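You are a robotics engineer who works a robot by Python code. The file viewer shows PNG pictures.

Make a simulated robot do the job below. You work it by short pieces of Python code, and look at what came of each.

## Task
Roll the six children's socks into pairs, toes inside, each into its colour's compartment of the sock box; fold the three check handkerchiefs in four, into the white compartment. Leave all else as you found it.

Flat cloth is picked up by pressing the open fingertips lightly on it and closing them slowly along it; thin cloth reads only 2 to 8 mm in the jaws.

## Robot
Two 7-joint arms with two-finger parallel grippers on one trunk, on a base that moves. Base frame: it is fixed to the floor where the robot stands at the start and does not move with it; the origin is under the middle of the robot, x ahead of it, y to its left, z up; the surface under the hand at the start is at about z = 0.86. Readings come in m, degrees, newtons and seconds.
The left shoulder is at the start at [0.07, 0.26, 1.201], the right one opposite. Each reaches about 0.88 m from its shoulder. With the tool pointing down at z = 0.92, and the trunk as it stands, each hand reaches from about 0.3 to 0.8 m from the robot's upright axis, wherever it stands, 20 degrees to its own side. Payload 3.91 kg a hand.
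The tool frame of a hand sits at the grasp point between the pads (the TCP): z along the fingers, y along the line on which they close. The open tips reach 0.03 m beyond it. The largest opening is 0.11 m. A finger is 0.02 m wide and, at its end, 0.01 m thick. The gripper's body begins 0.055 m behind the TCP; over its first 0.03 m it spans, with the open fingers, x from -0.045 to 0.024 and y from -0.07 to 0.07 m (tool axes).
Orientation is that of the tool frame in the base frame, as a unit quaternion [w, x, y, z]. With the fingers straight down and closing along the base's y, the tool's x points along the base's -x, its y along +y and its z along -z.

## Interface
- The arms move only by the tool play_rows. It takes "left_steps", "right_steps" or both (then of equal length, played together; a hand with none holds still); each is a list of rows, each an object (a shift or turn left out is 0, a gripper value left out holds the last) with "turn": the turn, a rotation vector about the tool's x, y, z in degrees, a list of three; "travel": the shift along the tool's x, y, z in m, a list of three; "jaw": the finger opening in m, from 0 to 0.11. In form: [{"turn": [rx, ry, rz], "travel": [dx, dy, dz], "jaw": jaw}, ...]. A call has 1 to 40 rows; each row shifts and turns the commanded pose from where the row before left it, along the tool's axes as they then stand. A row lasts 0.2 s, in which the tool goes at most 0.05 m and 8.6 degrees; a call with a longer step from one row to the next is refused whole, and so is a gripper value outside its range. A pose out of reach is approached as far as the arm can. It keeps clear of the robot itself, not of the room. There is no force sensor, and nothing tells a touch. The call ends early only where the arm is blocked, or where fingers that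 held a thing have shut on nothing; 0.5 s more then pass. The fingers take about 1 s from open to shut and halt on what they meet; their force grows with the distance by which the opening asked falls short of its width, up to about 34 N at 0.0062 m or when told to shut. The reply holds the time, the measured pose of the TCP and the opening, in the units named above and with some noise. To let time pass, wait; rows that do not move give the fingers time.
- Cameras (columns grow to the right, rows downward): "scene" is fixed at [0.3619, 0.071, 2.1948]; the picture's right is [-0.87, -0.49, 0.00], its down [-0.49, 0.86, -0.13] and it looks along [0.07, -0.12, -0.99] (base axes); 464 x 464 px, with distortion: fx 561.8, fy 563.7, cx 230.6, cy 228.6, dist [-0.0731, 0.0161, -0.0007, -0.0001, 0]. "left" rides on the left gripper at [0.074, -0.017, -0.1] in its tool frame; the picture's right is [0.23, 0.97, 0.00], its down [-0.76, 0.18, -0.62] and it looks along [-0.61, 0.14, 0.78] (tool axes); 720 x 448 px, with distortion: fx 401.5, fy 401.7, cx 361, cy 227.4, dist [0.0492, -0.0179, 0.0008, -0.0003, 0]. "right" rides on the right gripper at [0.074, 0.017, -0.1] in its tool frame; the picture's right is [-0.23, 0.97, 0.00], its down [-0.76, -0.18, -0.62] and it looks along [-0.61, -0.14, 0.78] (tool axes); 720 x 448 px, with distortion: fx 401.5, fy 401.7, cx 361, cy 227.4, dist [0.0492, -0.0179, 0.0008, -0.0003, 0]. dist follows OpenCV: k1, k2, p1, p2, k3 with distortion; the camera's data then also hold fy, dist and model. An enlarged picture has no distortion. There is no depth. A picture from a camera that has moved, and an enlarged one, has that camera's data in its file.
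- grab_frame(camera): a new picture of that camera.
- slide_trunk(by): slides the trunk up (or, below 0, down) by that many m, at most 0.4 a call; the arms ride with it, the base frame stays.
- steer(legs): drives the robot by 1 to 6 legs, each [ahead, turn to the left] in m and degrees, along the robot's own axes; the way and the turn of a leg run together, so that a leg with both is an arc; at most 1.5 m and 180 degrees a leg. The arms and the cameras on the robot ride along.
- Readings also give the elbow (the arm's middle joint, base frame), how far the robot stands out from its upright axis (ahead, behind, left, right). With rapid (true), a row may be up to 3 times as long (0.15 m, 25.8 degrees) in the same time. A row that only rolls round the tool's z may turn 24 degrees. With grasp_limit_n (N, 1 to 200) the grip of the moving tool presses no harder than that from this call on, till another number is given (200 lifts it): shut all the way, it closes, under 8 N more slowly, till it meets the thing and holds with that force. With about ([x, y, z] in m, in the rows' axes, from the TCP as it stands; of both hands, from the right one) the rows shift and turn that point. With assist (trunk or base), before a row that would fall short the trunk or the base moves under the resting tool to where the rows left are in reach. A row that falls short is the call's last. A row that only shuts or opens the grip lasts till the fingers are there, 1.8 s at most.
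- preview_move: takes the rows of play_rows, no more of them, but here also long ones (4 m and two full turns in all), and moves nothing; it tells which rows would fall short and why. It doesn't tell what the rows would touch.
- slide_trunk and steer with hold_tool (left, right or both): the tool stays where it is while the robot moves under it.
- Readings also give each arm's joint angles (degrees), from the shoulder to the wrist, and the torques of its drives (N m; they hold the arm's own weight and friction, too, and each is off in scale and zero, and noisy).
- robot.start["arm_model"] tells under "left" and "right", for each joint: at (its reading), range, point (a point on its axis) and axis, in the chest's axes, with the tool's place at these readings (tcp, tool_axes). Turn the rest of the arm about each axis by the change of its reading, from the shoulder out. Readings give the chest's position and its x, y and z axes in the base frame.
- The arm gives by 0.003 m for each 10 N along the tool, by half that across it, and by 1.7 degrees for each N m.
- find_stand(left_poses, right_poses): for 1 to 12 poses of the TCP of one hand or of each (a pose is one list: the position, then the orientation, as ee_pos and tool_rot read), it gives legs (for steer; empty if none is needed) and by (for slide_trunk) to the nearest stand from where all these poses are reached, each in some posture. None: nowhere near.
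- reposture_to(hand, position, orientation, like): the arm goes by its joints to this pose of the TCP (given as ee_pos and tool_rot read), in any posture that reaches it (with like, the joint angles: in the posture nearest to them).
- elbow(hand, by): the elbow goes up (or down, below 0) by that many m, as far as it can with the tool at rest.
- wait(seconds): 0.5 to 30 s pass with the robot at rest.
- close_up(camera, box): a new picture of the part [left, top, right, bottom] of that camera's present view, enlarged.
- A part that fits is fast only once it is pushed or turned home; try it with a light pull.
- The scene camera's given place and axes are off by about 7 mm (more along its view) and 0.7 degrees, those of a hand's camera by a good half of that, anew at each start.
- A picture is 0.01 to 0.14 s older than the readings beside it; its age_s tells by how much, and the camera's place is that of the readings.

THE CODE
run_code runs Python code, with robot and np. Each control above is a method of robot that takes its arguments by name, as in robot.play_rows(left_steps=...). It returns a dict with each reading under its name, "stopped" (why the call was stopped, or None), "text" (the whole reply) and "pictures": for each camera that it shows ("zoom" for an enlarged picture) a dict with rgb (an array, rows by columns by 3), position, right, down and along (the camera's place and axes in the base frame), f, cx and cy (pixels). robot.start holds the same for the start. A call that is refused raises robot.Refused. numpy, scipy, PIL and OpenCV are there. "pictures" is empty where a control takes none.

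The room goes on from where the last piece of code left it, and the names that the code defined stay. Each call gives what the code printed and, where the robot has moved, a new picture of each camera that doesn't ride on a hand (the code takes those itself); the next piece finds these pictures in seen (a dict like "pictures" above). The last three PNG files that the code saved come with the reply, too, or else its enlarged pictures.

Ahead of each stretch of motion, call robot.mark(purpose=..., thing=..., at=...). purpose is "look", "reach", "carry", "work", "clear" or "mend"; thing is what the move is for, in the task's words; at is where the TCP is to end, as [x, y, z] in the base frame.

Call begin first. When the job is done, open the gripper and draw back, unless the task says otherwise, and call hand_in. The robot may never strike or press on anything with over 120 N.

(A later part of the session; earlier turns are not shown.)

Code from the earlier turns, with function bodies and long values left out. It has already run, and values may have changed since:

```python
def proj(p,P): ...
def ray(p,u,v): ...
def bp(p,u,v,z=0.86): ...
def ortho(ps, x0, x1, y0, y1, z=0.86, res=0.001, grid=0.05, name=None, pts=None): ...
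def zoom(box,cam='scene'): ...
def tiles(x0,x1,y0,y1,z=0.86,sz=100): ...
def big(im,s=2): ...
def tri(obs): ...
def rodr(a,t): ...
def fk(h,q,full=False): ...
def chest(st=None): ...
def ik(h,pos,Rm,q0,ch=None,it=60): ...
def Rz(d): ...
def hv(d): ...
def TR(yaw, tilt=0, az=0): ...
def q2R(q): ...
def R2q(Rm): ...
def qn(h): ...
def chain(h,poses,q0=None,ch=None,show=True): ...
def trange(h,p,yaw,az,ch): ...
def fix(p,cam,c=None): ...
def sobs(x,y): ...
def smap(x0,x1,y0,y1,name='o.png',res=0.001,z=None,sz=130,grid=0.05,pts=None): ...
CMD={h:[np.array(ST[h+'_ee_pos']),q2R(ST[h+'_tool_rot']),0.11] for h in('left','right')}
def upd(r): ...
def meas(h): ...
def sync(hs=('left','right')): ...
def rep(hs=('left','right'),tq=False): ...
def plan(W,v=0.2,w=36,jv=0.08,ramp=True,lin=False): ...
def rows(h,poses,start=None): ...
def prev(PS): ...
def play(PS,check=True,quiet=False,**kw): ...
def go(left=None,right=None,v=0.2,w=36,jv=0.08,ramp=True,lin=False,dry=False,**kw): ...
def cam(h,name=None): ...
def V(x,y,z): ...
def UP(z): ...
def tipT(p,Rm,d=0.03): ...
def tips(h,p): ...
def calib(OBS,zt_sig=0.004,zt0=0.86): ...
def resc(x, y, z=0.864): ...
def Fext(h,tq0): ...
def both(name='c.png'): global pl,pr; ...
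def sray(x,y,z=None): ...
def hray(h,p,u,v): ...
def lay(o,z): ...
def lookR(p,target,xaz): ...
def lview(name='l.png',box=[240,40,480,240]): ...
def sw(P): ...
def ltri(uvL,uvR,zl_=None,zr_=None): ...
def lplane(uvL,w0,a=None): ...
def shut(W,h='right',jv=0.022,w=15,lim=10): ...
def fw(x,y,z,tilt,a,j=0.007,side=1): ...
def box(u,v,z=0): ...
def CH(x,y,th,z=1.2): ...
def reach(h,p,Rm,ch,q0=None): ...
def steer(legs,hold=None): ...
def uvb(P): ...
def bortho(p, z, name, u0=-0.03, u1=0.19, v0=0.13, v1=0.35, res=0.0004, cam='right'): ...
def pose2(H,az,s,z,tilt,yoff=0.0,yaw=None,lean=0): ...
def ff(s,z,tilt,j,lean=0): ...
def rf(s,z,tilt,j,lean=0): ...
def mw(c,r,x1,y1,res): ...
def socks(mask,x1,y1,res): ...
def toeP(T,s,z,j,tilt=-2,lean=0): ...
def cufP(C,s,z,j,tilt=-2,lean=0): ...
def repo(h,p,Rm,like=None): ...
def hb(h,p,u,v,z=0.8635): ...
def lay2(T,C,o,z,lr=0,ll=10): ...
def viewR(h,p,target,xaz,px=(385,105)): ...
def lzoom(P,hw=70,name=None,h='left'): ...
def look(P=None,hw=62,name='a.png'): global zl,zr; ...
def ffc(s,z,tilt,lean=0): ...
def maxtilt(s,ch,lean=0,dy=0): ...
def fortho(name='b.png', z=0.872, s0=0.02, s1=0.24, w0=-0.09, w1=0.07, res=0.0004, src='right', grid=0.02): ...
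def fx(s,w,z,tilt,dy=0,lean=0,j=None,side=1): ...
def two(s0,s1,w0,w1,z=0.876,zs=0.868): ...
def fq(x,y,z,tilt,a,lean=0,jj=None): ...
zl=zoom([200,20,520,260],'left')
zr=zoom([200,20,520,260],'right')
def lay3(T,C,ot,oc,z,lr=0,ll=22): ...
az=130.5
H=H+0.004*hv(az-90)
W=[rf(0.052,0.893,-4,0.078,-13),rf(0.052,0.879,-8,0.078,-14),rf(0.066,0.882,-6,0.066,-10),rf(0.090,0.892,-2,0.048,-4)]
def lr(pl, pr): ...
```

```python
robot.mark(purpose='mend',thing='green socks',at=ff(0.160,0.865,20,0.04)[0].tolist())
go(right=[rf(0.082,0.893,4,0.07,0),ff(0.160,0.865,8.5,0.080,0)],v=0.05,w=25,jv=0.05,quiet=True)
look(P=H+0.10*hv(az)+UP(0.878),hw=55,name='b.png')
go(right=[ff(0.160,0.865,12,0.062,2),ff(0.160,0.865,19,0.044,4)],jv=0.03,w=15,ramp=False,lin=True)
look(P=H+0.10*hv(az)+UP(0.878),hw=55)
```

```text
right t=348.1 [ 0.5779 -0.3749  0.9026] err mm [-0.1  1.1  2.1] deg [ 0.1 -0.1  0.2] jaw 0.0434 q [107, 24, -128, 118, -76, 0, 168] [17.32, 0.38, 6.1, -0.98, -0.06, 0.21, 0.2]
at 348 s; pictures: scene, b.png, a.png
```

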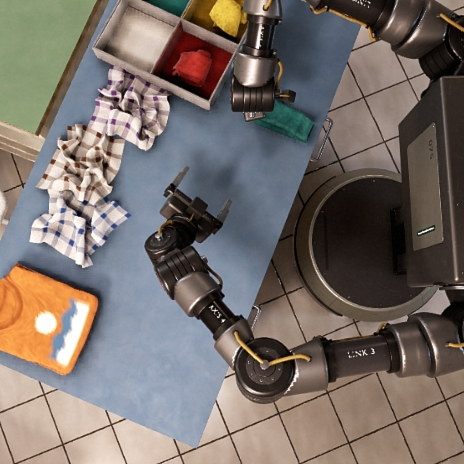

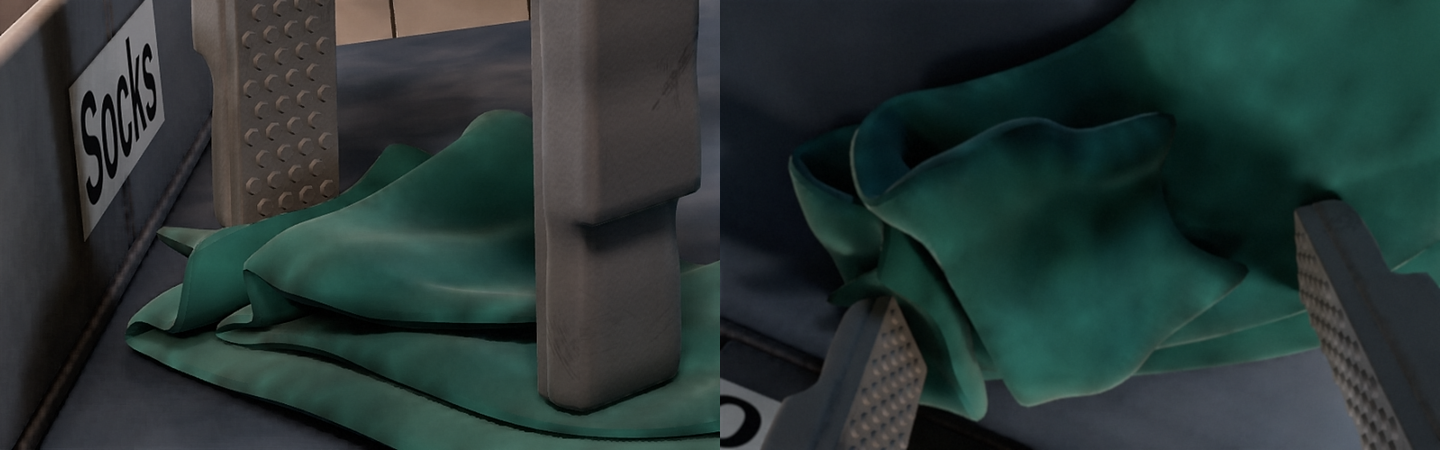

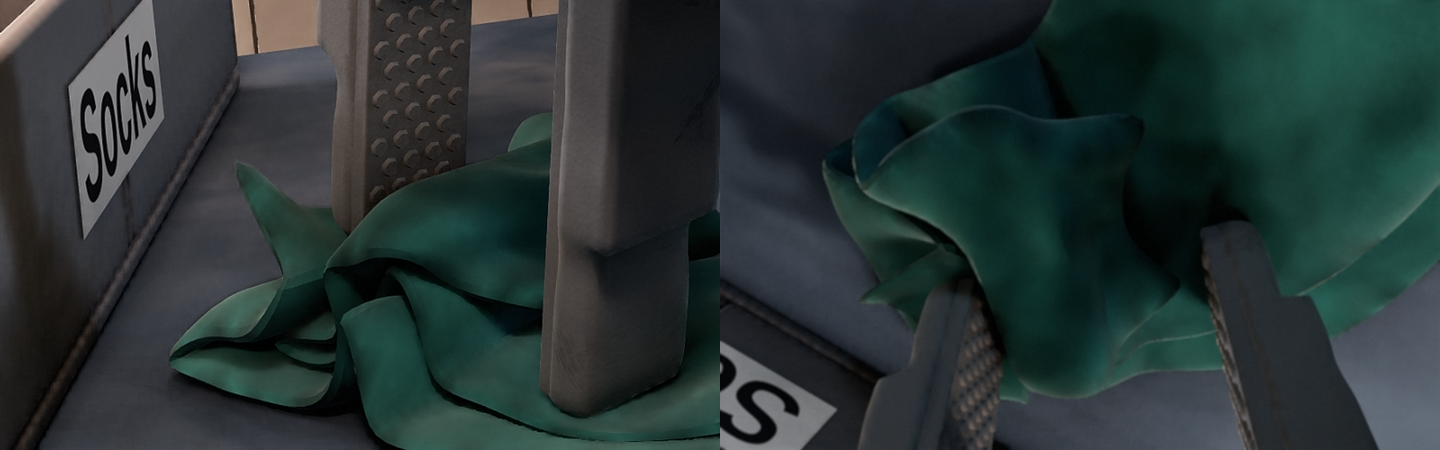

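```python
go(right=[ff(0.160,0.866,11,0.062,2),ff(0.160,0.866,7.5,0.086,0)],jv=0.04,w=15,ramp=False,lin=True,quiet=True)
look(P=H+0.10*hv(az)+UP(0.878),hw=55,name='b.png')
go(right=[ff(0.160,0.885,10,0.086,0),ff(0.145,0.905,0,0.08,0)],v=0.06,w=25)
look(P=H+0.10*hv(az)+UP(0.878),hw=55)
fortho('d.png',z=0.878,s0=0.02,s1=0.2,w0=-0.07,w1=0.05)
```

```text
right t=351.2 [ 0.6052 -0.4098  0.935 ] err mm [0.2 1.  0. ] deg [ 0.1 -0.2  0.4] jaw 0.0812 q [112, 46, -124, 119, -68, 5, 148] [16.11, -2.13, 6.78, -2.0, 0.04, 0.06, 0.14]
at 351 s; pictures: scene, b.png, a.png, d.png
```

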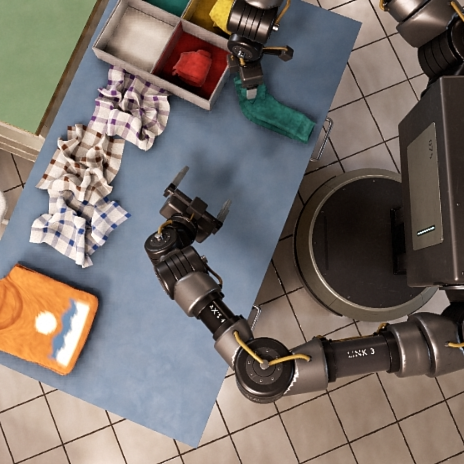

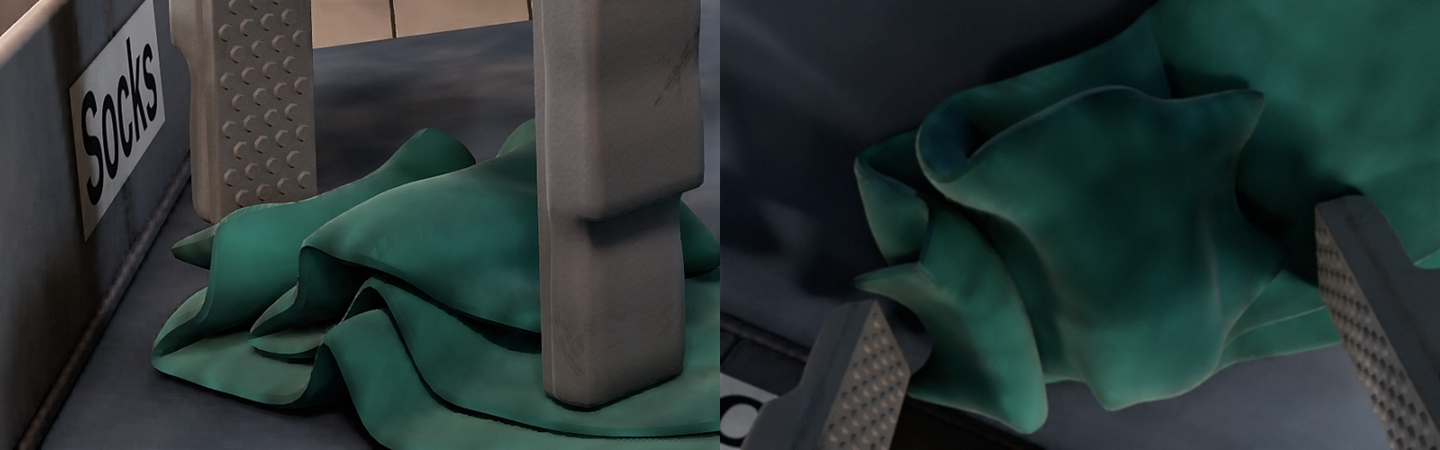

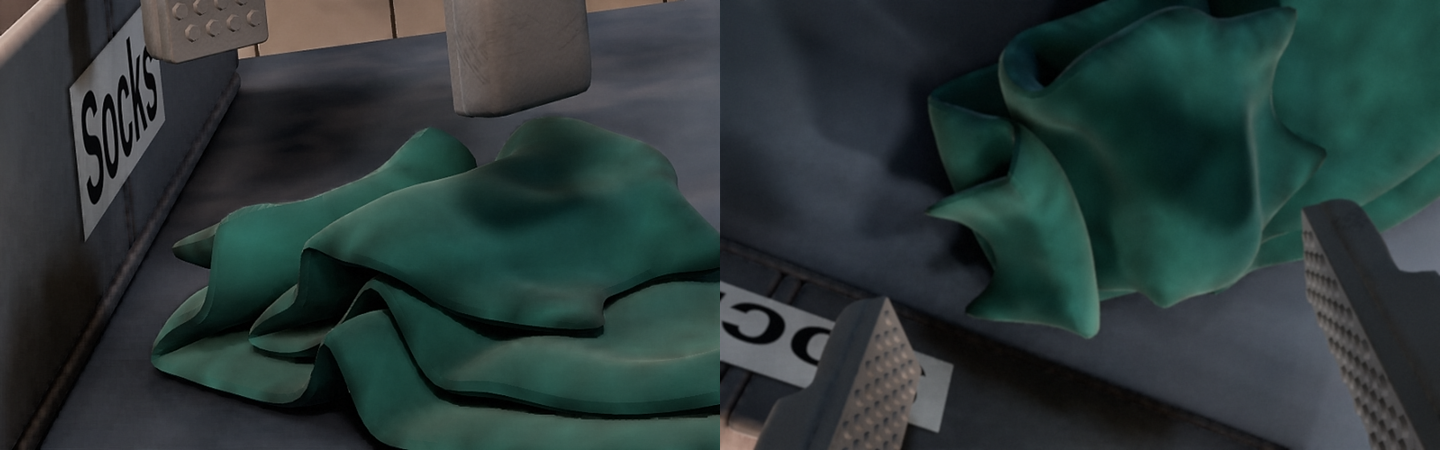

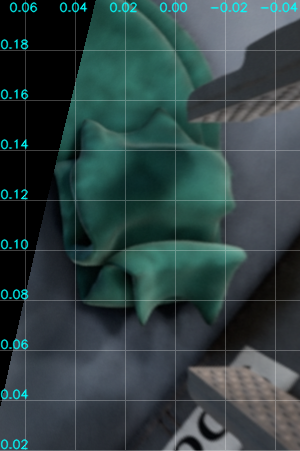

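```python
Q0=H+0.176*hv(az)+0.020*hv(az+90);a0=137
Q1=V(0.505,-0.195,0);a1=176
def cp(Q,a,z,tilt=0,jj=0.014): return (*pose2(Q,a,0,z,tilt,0),jj)
pv=V(0.60,0.06,0.99);Rv=viewR('left',pv,V(0.60,-0.21,0.875),90)
robot.mark(purpose='mend',thing='green socks',at=cp(Q1,a1,0.864)[0].tolist())
go(right=[cp(Q0,a0,0.90,0,0.02),cp(Q0,a0,0.8635)],left=[(V(0.58,-0.01,0.995),None,0.11),(pv,Rv,0.11)],v=0.12,w=30,jv=0.07)
fortho('d.png',z=0.868,s0=0.04,s1=0.24,w0=-0.09,w1=0.05)
W=[cp(Q0*0.7+Q1*0.3+V(-0.004,0,0),a0+7,0.8638),cp(Q0*0.35+Q1*0.65+V(-0.004,0,0),a0+21,0.8638),cp(Q1,a1,0.8638)]
go(right=W,v=0.09,w=22)
H=Q1-0.176*hv(a1);az=a1
two(0.02,0.24,-0.09,0.06,0.875,0.87)
look(P=H+0.11*hv(az)+UP(0.878),hw=100)
```

```text
PREVIEW 9 left hand would fall short: row 8, 9 (row 8: the arm is stretched; short by 0.016 m and 4.0 degrees; no clear posture reaches the last pose from here; it does with the base 0.1 m ahead and 0.0 to the left; it does with the tool turned by [20.0, -15.0, 16.0] degrees about the base axes; with assist the robot looks for a place from which the rows are in reach)
Traceback (most recent call last):
  File "code155", line 6, in <module>
    go(right=[cp(Q0,a0,0.90,0,0.02),cp(Q0,a0,0.8635)],left=[(V(0.58,-0.01,0.995),None,0.11),(pv,Rv,0.11)],v=0.12,w=30,jv=0.07)
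    ~~^^^^^^^^^^^^^^^^^^^^^^^^^^^^^^^^^^^^^^^^^^^^^^^^^^^^^^^^^^^^^^^^^^^^^^^^^^^^^^^^^^^^^^^^^^^^^^^^^^^^^^^^^^^^^^^^^^^^^^^^
  File "code8", line 71, in go
    return play(PS,**kw)
  File "code8", line 57, in play
    if 'fall short' in t: print('PREVIEW',n,t);raise RuntimeError('short')
                                               ^^^^^^^^^^^^^^^^^^^^^^^^^^^
RuntimeError: short
at 351 s; pictures: scene
```

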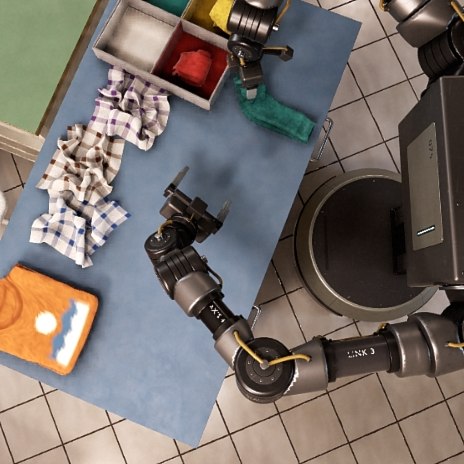

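```python
pv=V(0.55,0.04,0.99);Rv=viewR('left',pv,V(0.585,-0.21,0.875),90)
go(right=[cp(Q0,a0,0.90,0,0.02),cp(Q0,a0,0.8635)],left=[(V(0.55,-0.01,0.995),None,0.11),(pv,Rv,0.11)],v=0.12,w=30,jv=0.07)
fortho('d.png',z=0.868,s0=0.04,s1=0.24,w0=-0.09,w1=0.05)
W=[cp(Q0*0.7+Q1*0.3+V(-0.004,0,0),a0+7,0.8638),cp(Q0*0.35+Q1*0.65+V(-0.004,0,0),a0+21,0.8638),cp(Q1,a1,0.8638)]
go(right=W,v=0.09,w=22)
H=Q1-0.176*hv(a1);az=a1
two(0.02,0.24,-0.09,0.06,0.875,0.87)
look(P=H+0.11*hv(az)+UP(0.878),hw=100)
```

```text
left t=353.4 [0.5497 0.0402 0.9892] err mm [-0.3  0.2 -0.8] deg [-0.1  0.   0. ] jaw 0.11 q [97, 15, -122, 55, -33, 68, 27] [26.41, -1.14, 5.71, -1.85, 0.79, 0.07, 0.0]
  right t=353.4 [ 0.5436 -0.3689  0.8944] err mm [-0.1  0.9  0.9] deg [ 0.1 -0.2  0. ] jaw 0.0143 q [105, 38, -122, 125, -64, -4, 156] [15.67, -0.66, 5.65, -0.95, 0.01, 0.6, 0.2]
  right t=356.2 [ 0.5048 -0.1941  0.8947] err mm [-0.2  0.9  0.9] deg [0.  0.3 0.2] jaw 0.0143 q [102, 11, -118, 106, -62, 5, 127] [18.04, 0.85, 7.04, -1.5, 0.5, 0.13, 0.22]
[ 0.68057127 -0.20727714  0.        ] 176
at 356 s; pictures: scene, d.png, b.png, a.png
```

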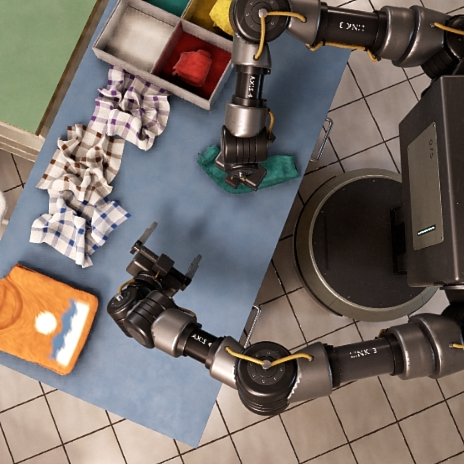

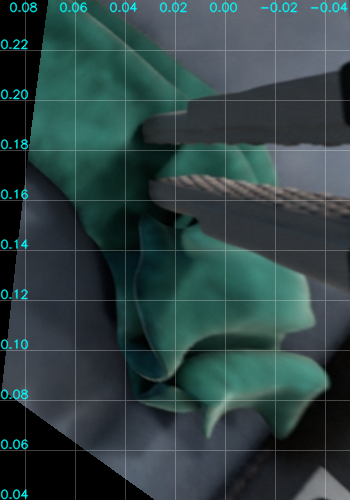

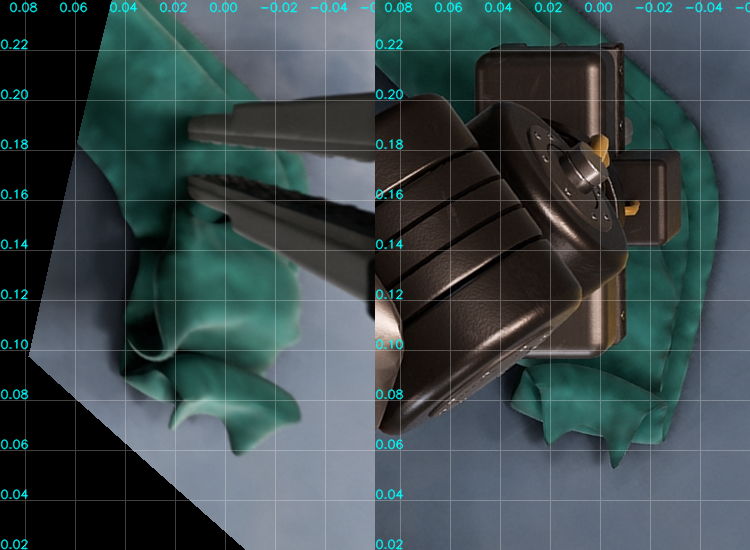

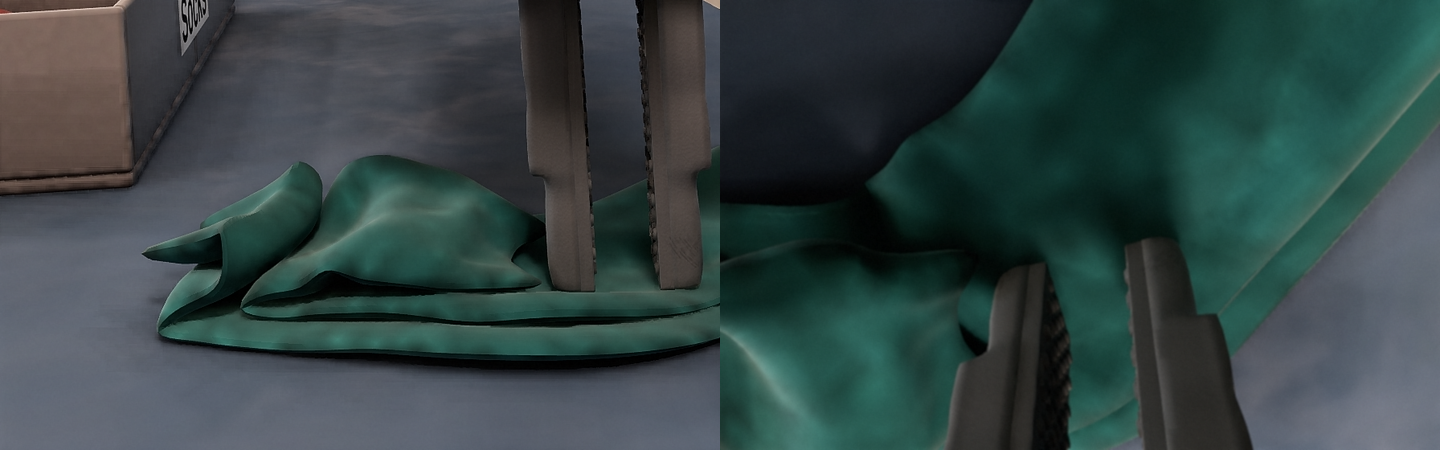

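```python
Hs=H.copy();H=Hs+0.0*hv(az+90)
robot.mark(purpose='mend',thing='green socks',at=rf(0.11,0.89,-5,0.06)[0].tolist())
go(right=[rf(0.163,0.895,-3,0.025),rf(0.10,0.912,-12,0.05),rf(0.045,0.895,-20,0.07),rf(0.046,0.870,-24,0.07),rf(0.060,0.874,-24,0.07)],v=0.11,w=30,jv=0.07)
look(P=H+0.085*hv(az)+UP(0.878),hw=75)
```

```text
right t=358.8 [ 0.6008 -0.2013  0.9163] err mm [-0.2  0.4  0.7] deg [0.1 0.1 0.1] jaw 0.0703 q [101, 14, -123, 73, -61, 42, 95] [22.99, 1.75, 5.91, -3.74, 0.11, 0.63, 0.09]
at 359 s; pictures: scene, a.png
```

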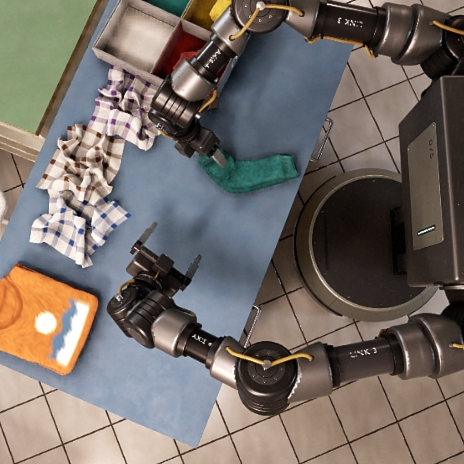

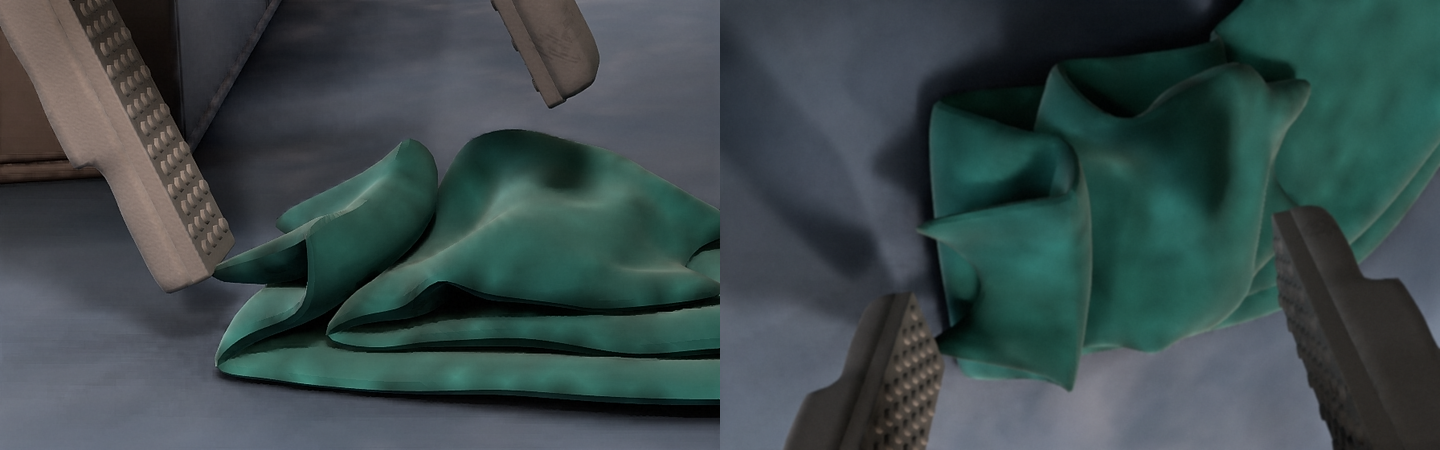

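```python
go(right=[rf(0.062,0.8705,-24,0.07),rf(0.073,0.874,-24,0.07),rf(0.079,0.885,-22,0.07)],v=0.035,w=20)
look(P=H+0.085*hv(az)+UP(0.878),hw=75)
```

```text
right t=360.3 [ 0.5809 -0.1993  0.9255] err mm [ 0.3  1.  -0.4] deg [0.1 0.  0.1] jaw 0.0703 q [102, 16, -120, 80, -62, 37, 100] [23.7, 0.64, 6.58, -3.25, 0.18, 0.62, 0.04]
at 360 s; pictures: scene, a.png
```

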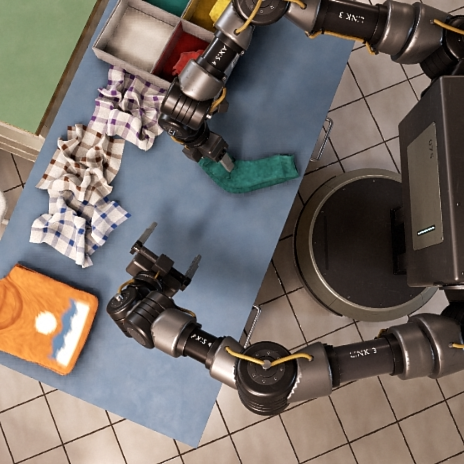

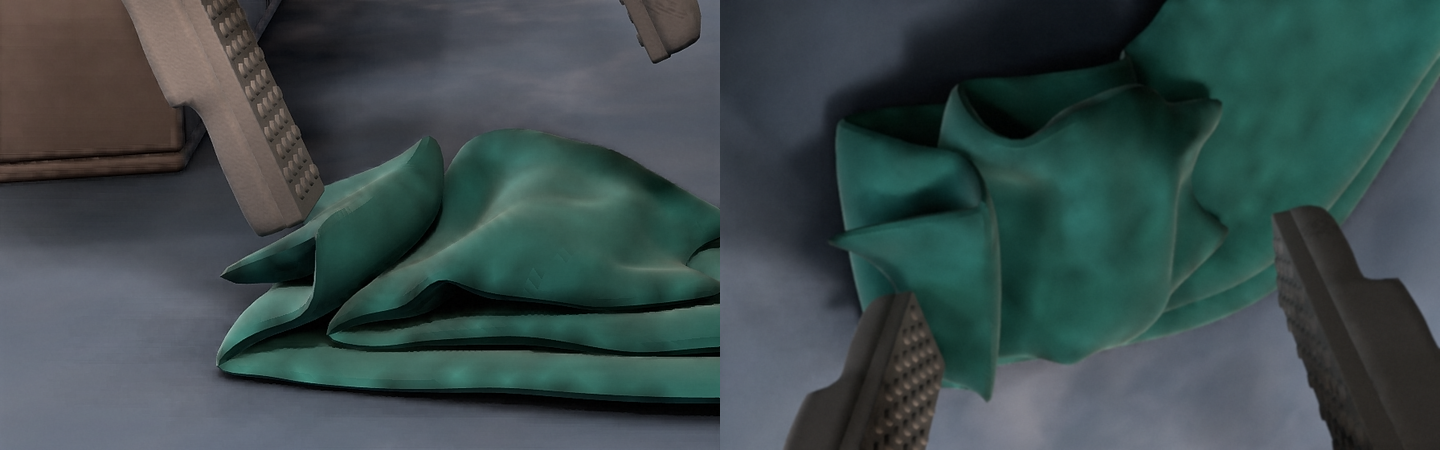

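```python
H=Hs+0.006*hv(az+90)
robot.mark(purpose='mend',thing='green socks',at=ff(0.182,0.864,0,0.11)[0].tolist())
go(right=[rf(0.085,0.905,-15,0.06),rf(0.15,0.903,-3,0.025),ff(0.182,0.885,2,0.012),ff(0.182,0.8635,3,0.012)],v=0.11,w=30,jv=0.07,quiet=True)
go(right=[ff(0.182,0.8635,2,0.04),ff(0.182,0.8635,1,0.108)],jv=0.05,w=15,ramp=False,lin=True)
look(P=H+0.09*hv(az)+UP(0.878),hw=100)
```

```text
right t=364.7 [ 0.5513 -0.2036  0.8951] err mm [-0.6  0.7  0.7] deg [0.4 0.2 0. ] jaw 0.1078 q [103, 14, -120, 101, -62, 6, 119] [19.92, 2.51, 5.93, -1.83, -0.05, -0.11, 0.14]
at 365 s; pictures: scene, a.png
```

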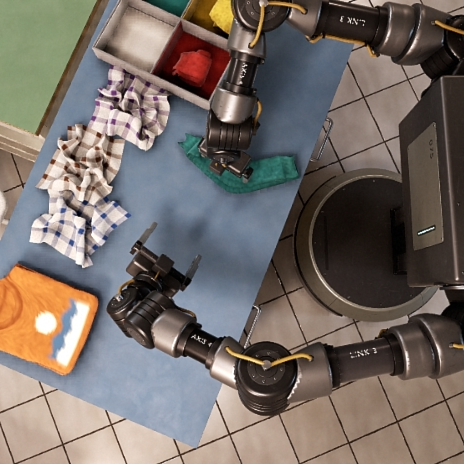

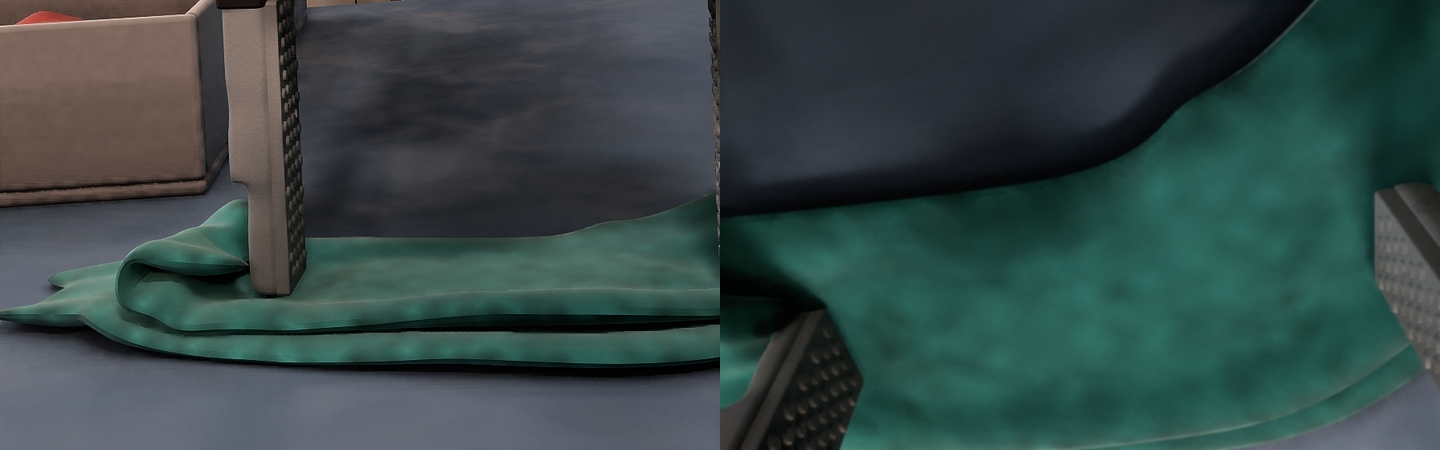

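```python
go(right=[rf(0.073,0.872,-1,0.106),rf(0.058,0.884,-3,0.085),rf(0.035,0.893,-3,0.06),rf(0.012,0.90,-3,0.04)],v=0.08,w=25,jv=0.07)
look(P=H+0.04*hv(az)+UP(0.875),hw=75)
two(-0.04,0.12,-0.06,0.06,0.868,0.866)
```

```text
right t=366.7 [ 0.6502 -0.2101  0.9309] err mm [ 0.4  1.  -0.1] deg [-0.1  0.2  0.1] jaw 0.0403 q [106, 15, -125, 80, -62, 23, 99] [22.89, 0.01, 5.65, -2.96, 0.09, 0.06, 0.16]
[ 0.68015273 -0.21326252  0.        ] 176
at 367 s; pictures: scene, a.png, b.png
```

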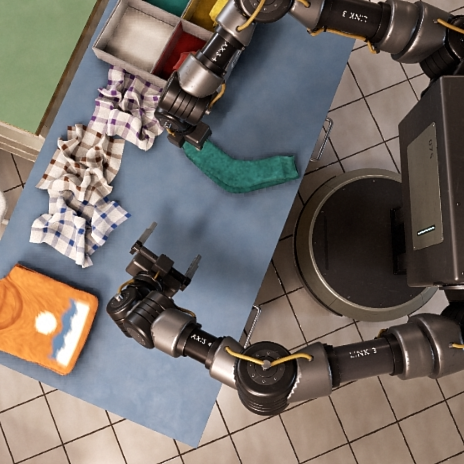

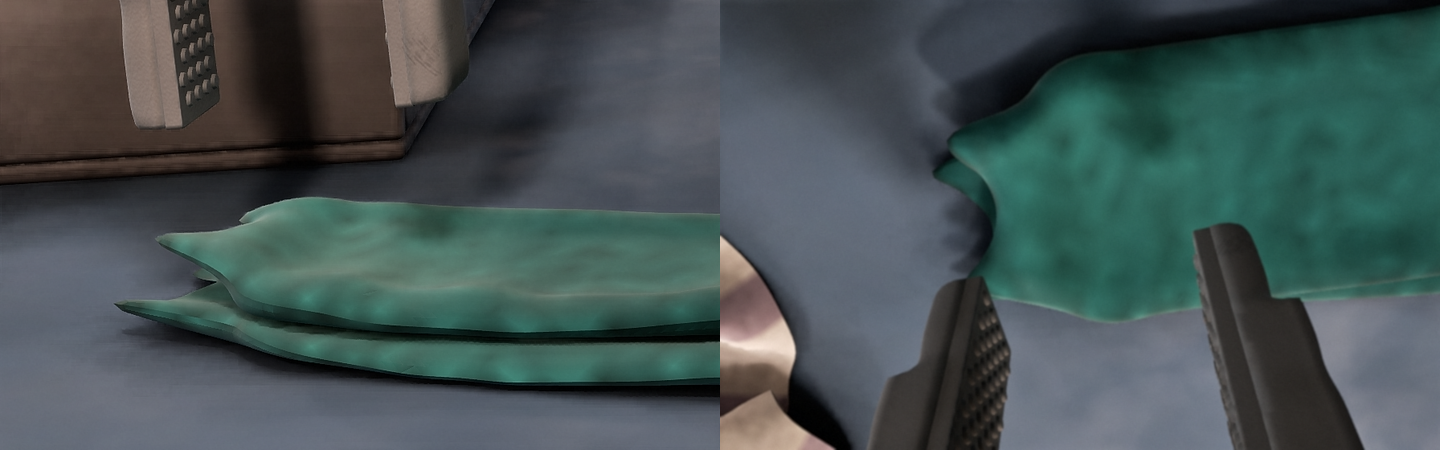

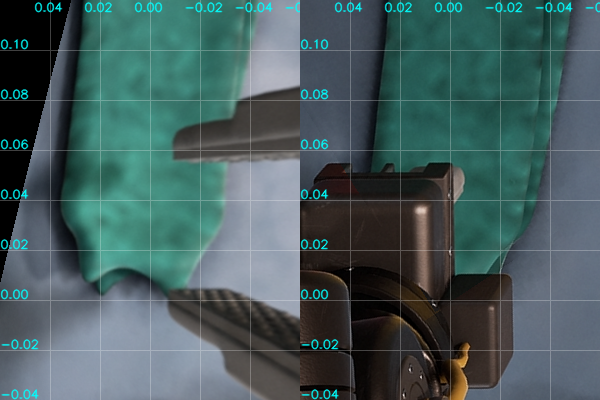

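```python
H=H+0.0045*hv(az+90)+0.001*hv(az);az=168.5
robot.mark(purpose='work',thing='green socks',at=ff(0.037,0.863,-5,0.033)[0].tolist())
go(right=[ff(0.037,0.882,-4,0.033),ff(0.037,0.8632,-4.5,0.033)],v=0.06,w=25,quiet=True)
go(right=[ff(0.037,0.8632,-6,0.022)],jv=0.025,w=15,ramp=False,lin=True,grasp_limit_n=8)
look(P=H+0.03*hv(az)+UP(0.875),hw=60,name='b.png')
shut([ff(0.037,0.8632,-7,0.013)],lim=8)
look(P=H+0.03*hv(az)+UP(0.875),hw=60)
```

```text
right t=369.2 [ 0.6565 -0.212   0.8934] err mm [0.1 1.1 1.5] deg [ 0.  -0.1  0.2] jaw 0.0216 q [100, 16, -124, 75, -61, 23, 102] [21.93, 0.72, 6.23, -3.48, 0.22, 0.41, 0.25]
  right t=370.7 [ 0.6527 -0.2113  0.8933] err mm [0.2 1.  1.1] deg [0.3 0.1 0.1] jaw 0.0048 q [100, 16, -123, 75, -61, 24, 102] [20.83, 0.22, 5.38, -2.84, 0.14, 0.22, 0.18]
at 371 s; pictures: scene, b.png, a.png
```

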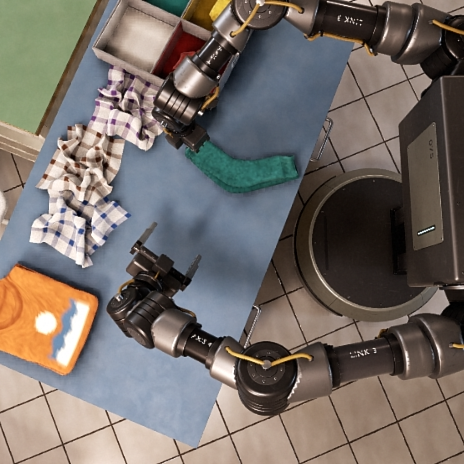

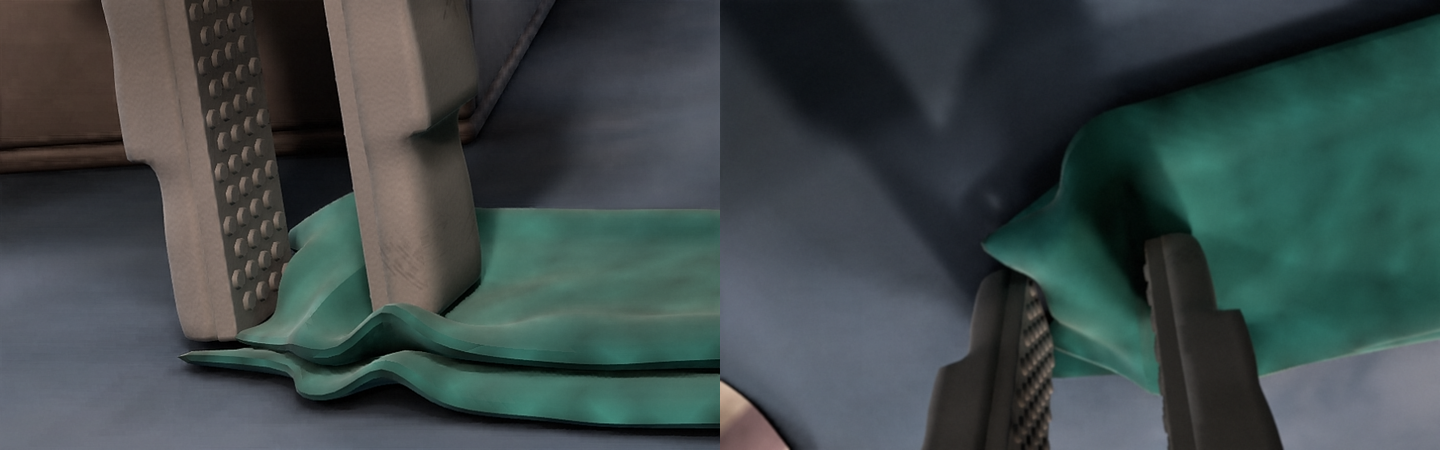

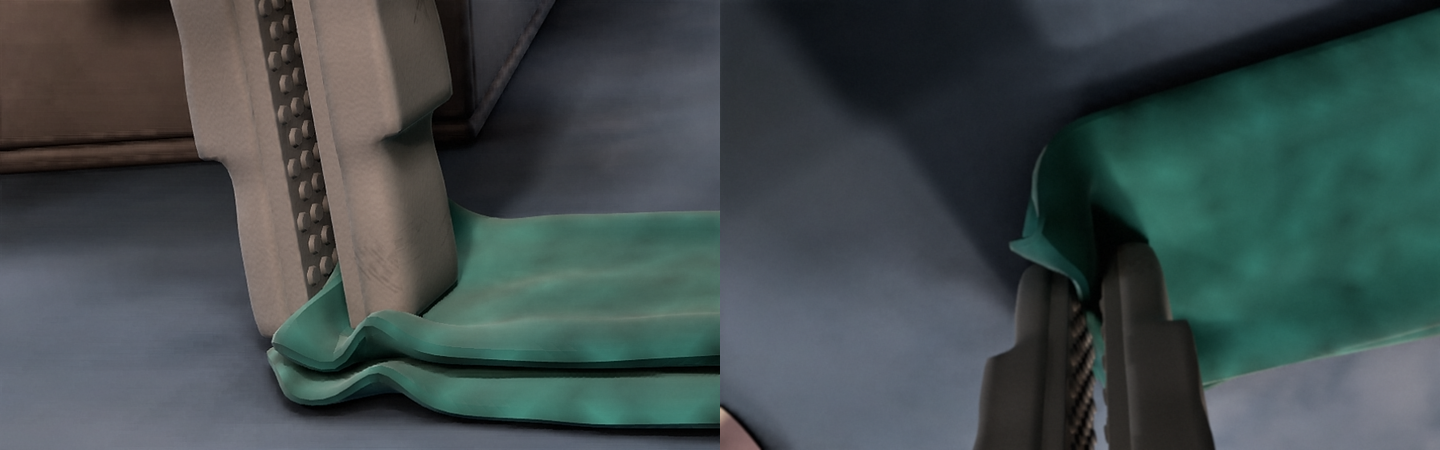

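```python
j=0.0048
W=[ffc(0.040,0.880,3),ffc(0.056,0.896,18),ffc(0.078,0.895,32),ffc(0.086,0.881,36)]
robot.mark(purpose='work',thing='green socks',at=W[-1][0].tolist())
go(right=W,v=0.06,w=30)
look(P=H+0.07*hv(az)+UP(0.878),hw=60)
```

```text
right t=373.1 [ 0.5794 -0.1959  0.9068] err mm [0.2 1.5 0.1] deg [0.1 0.1 0.2] jaw 0.005 q [107, -6, -132, 104, -74, -12, 149] [18.65, 2.84, 5.28, -3.01, -0.86, -0.2, 0.17]
at 373 s; pictures: scene, a.png
```

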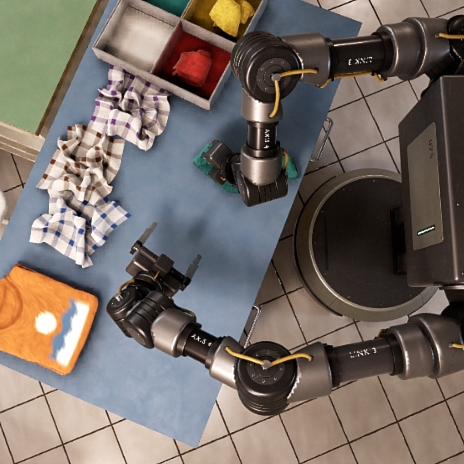

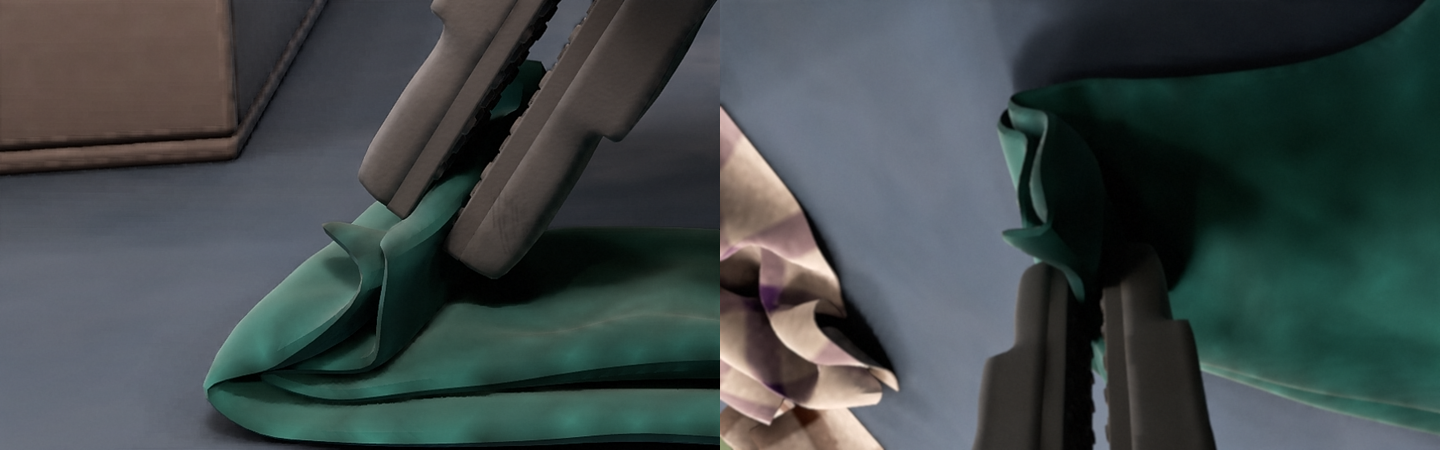

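```python
CMD['right'][2]=0.005
go(right=[rf(0.082,0.886,24,0.016),rf(0.083,0.886,8,0.03),rf(0.084,0.880,-6,0.032)],v=0.05,w=30,jv=0.05,grasp_limit_n=200)
look(P=H+0.08*hv(az)+UP(0.878),hw=60)
```

```text
right t=375.3 [ 0.5844 -0.1972  0.9117] err mm [0.4 1.2 0.2] deg [-0.   0.1  0.1] jaw 0.0325 q [104, 15, -122, 91, -59, 19, 117] [21.7, 0.3, 6.9, -3.13, 0.25, 0.19, 0.26]
at 375 s; pictures: scene, a.png
```

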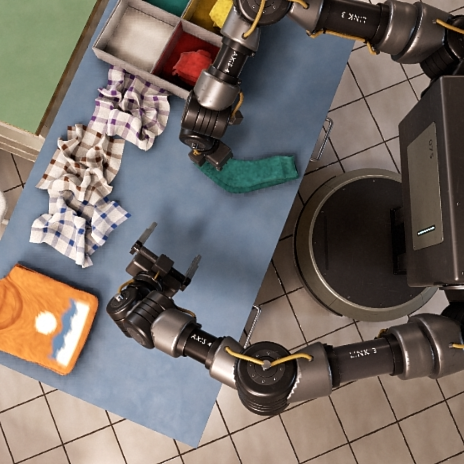

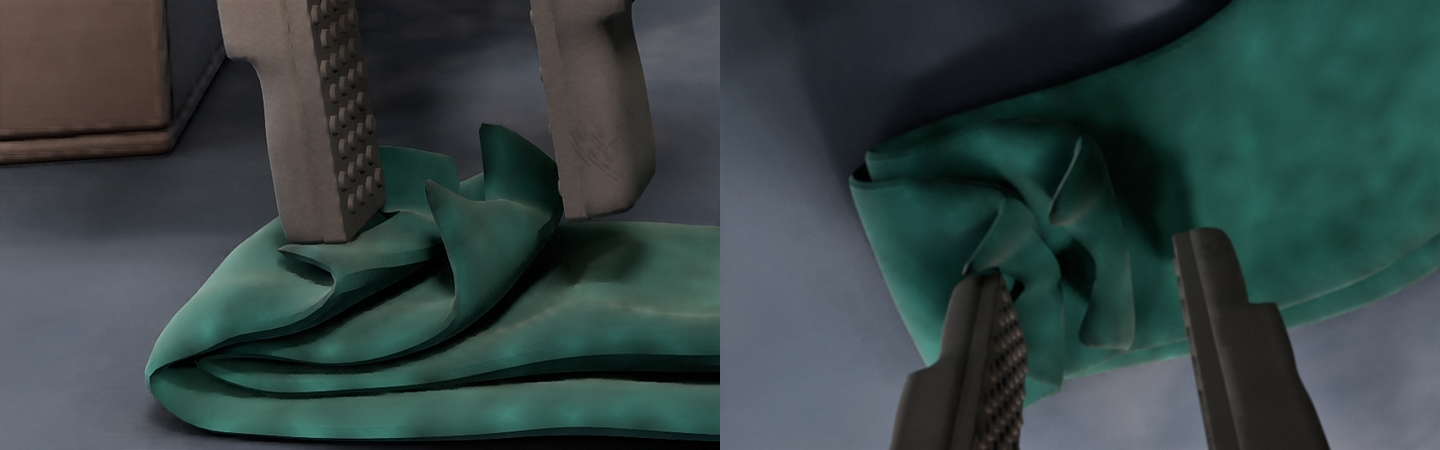

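```python
go(right=[rf(0.083,0.892,-6,0.034),rf(0.076,0.897,-6,0.038)],v=0.035,w=30,jv=0.05)
look(P=H+0.08*hv(az)+UP(0.880),hw=60)
```

```text
right t=376.4 [ 0.5884 -0.1982  0.9288] err mm [-0.5  1.2 -0. ] deg [ 0.1 -0.1  0.1] jaw 0.0375 q [107, 15, -123, 91, -59, 21, 117] [21.74, 1.93, 7.65, -3.63, 0.12, 0.37, 0.17]
at 376 s; pictures: scene, a.png
```

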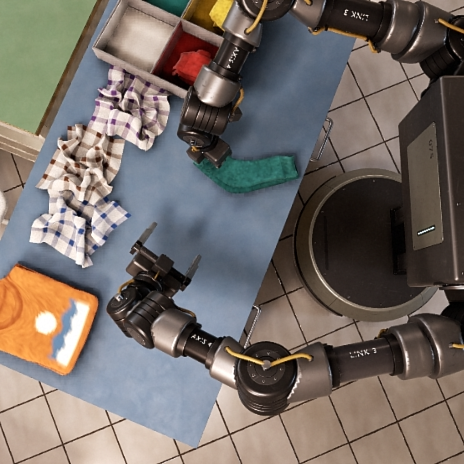

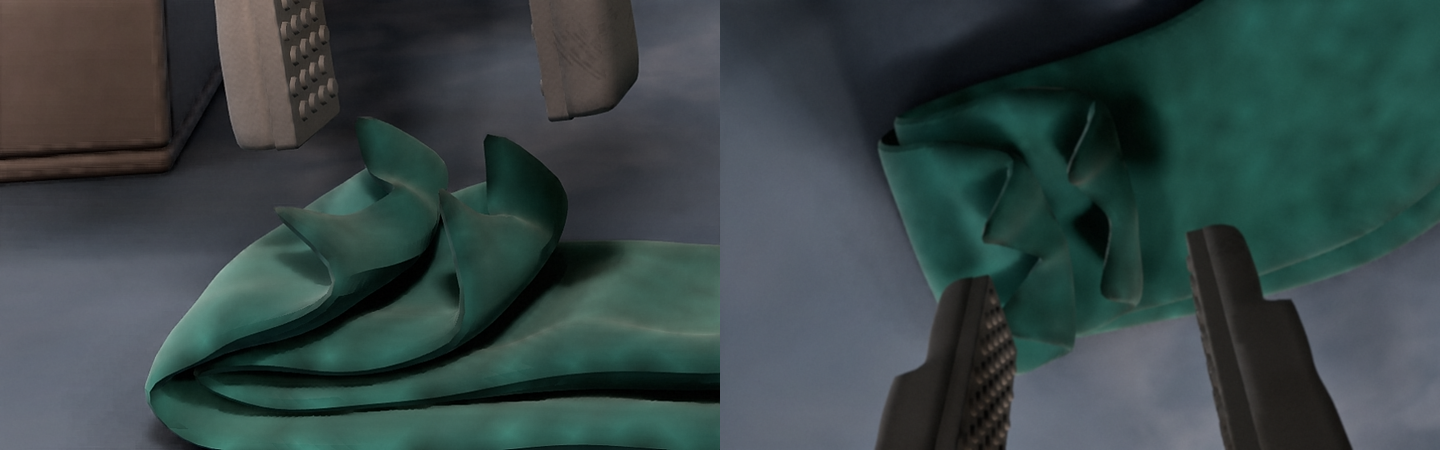

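```python
robot.mark(purpose='work',thing='green socks',at=ff(0.088,0.868,-7,0.046)[0].tolist())
go(right=[ff(0.085,0.903,-7,0.042),ff(0.060,0.895,-8,0.046),ff(0.060,0.877,-9,0.046),ff(0.084,0.877,-9,0.046)],v=0.06,w=30,jv=0.05)
look(P=H+0.08*hv(az)+UP(0.878),hw=60)
```

```text
right t=378.9 [ 0.6229 -0.2052  0.9034] err mm [-0.5  1.2  0.4] deg [-0.  -0.3  0.2] jaw 0.0456 q [103, 16, -126, 82, -57, 25, 109] [22.14, 1.16, 6.36, -3.01, 0.3, 0.31, 0.17]
at 379 s; pictures: scene, a.png
```

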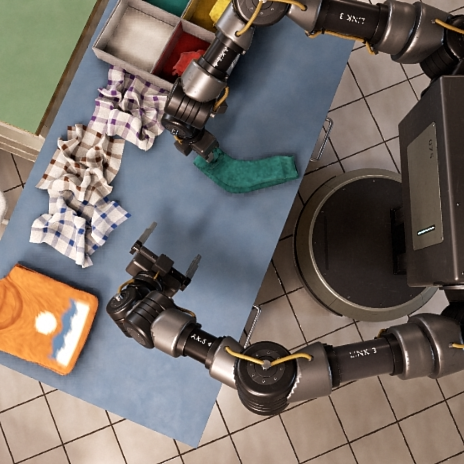

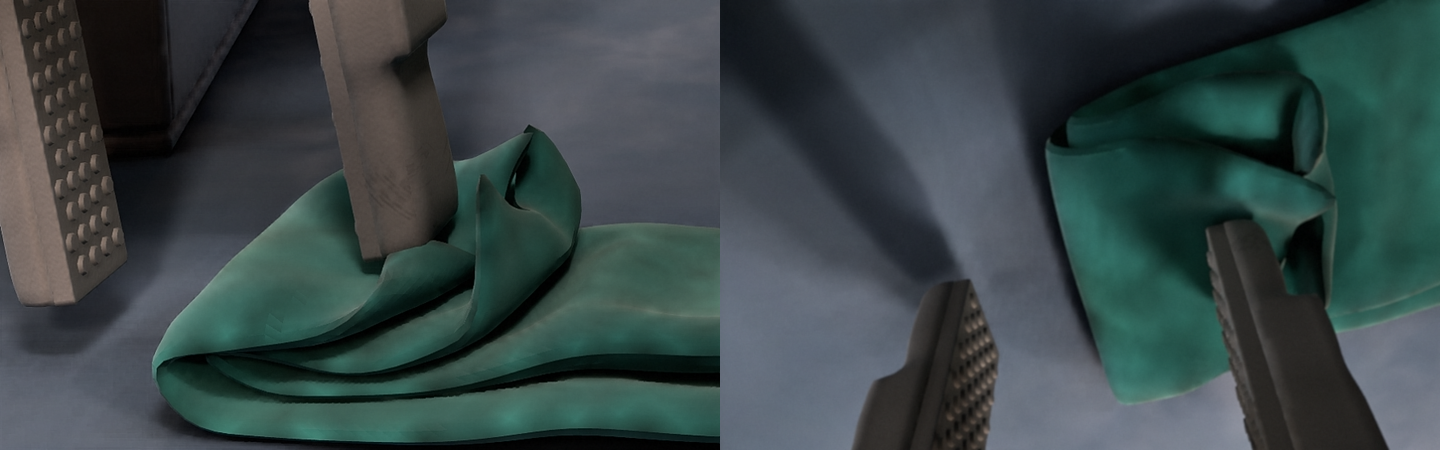

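```python
go(right=[ff(0.087,0.868,-7,0.046)],v=0.04,quiet=True)
go(right=[ff(0.087,0.868,-6,0.035),ff(0.087,0.869,6,0.027)],jv=0.025,w=15,ramp=False,lin=True,grasp_limit_n=8)
look(P=H+0.08*hv(az)+UP(0.878),hw=60)
```

```text
right t=381.4 [ 0.603  -0.201   0.9014] err mm [-0.7  1.4  1.2] deg [-0.1  0.1  0. ] jaw 0.0277 q [105, 12, -125, 93, -60, 8, 121] [20.08, 0.91, 5.87, -2.55, 0.01, 0.21, 0.15]
at 382 s; pictures: scene, a.png
```

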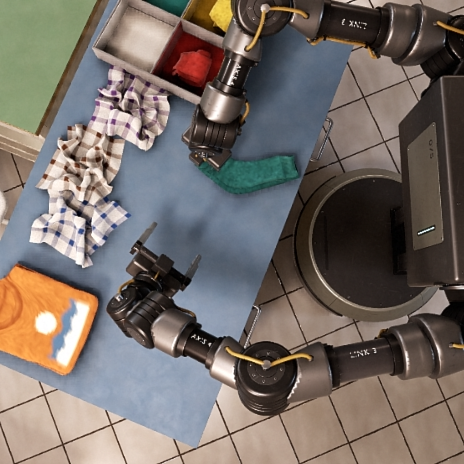

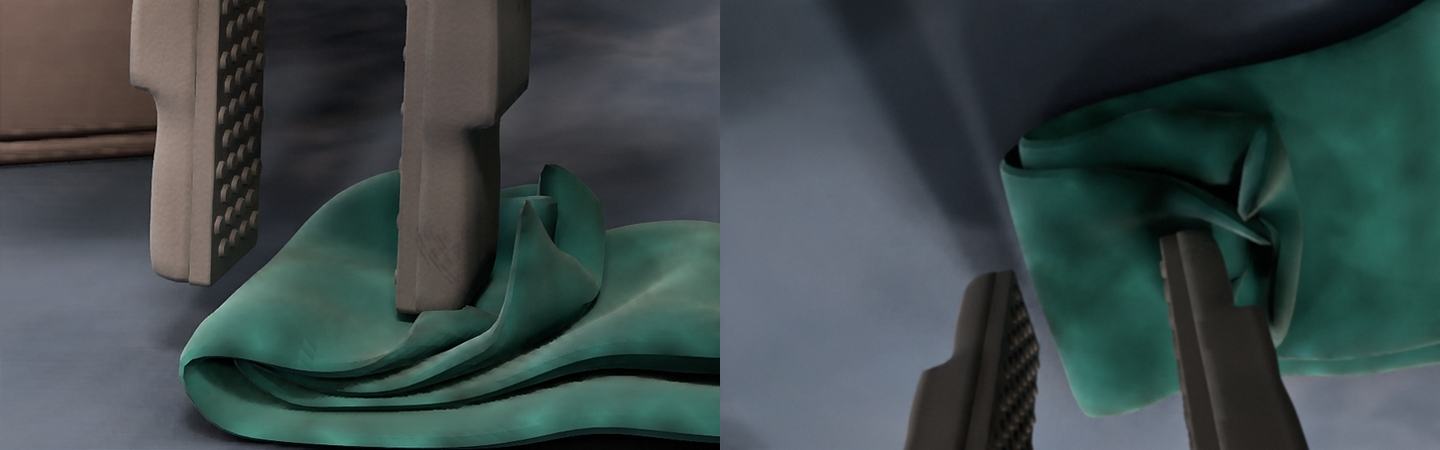

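```python
fortho('d.png',z=0.872,s0=0.02,s1=0.2,w0=-0.07,w1=0.05)
print('bend near',lr((180,372),(1087,415)),'upper horn',lr((527,200),(1268,243)), 'rear finger',lr((210,285),(1040,365)))
```

```text
bend near [ 6.450e-02 -3.410e-02  8.681e-01  4.000e-04] upper horn [0.1061 0.0087 0.8787 0.0018] rear finger [ 0.0601 -0.0139  0.8732  0.0012]
at 382 s; pictures: d.png
```

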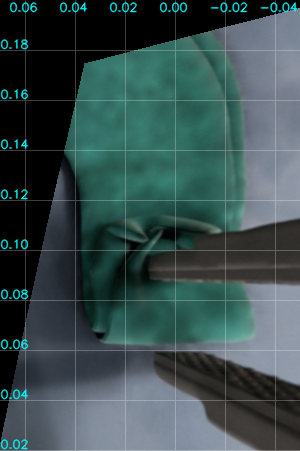

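```python
go(right=[ff(0.087,0.868,-9,0.028)],w=25,quiet=True)
shut([ff(0.087,0.868,-10,0.020),ff(0.087,0.8685,-4,0.013)],lim=8)
look(P=H+0.085*hv(az)+UP(0.878),hw=60)
```

```text
right t=384.7 [ 0.6018 -0.2008  0.8989] err mm [-0.2  1.2  0.9] deg [ 0.   0.2 -0. ] jaw 0.005 q [104, 14, -125, 88, -57, 18, 116] [20.55, 1.36, 5.93, -2.08, 0.24, -0.05, 0.16]
at 385 s; pictures: scene, a.png
```

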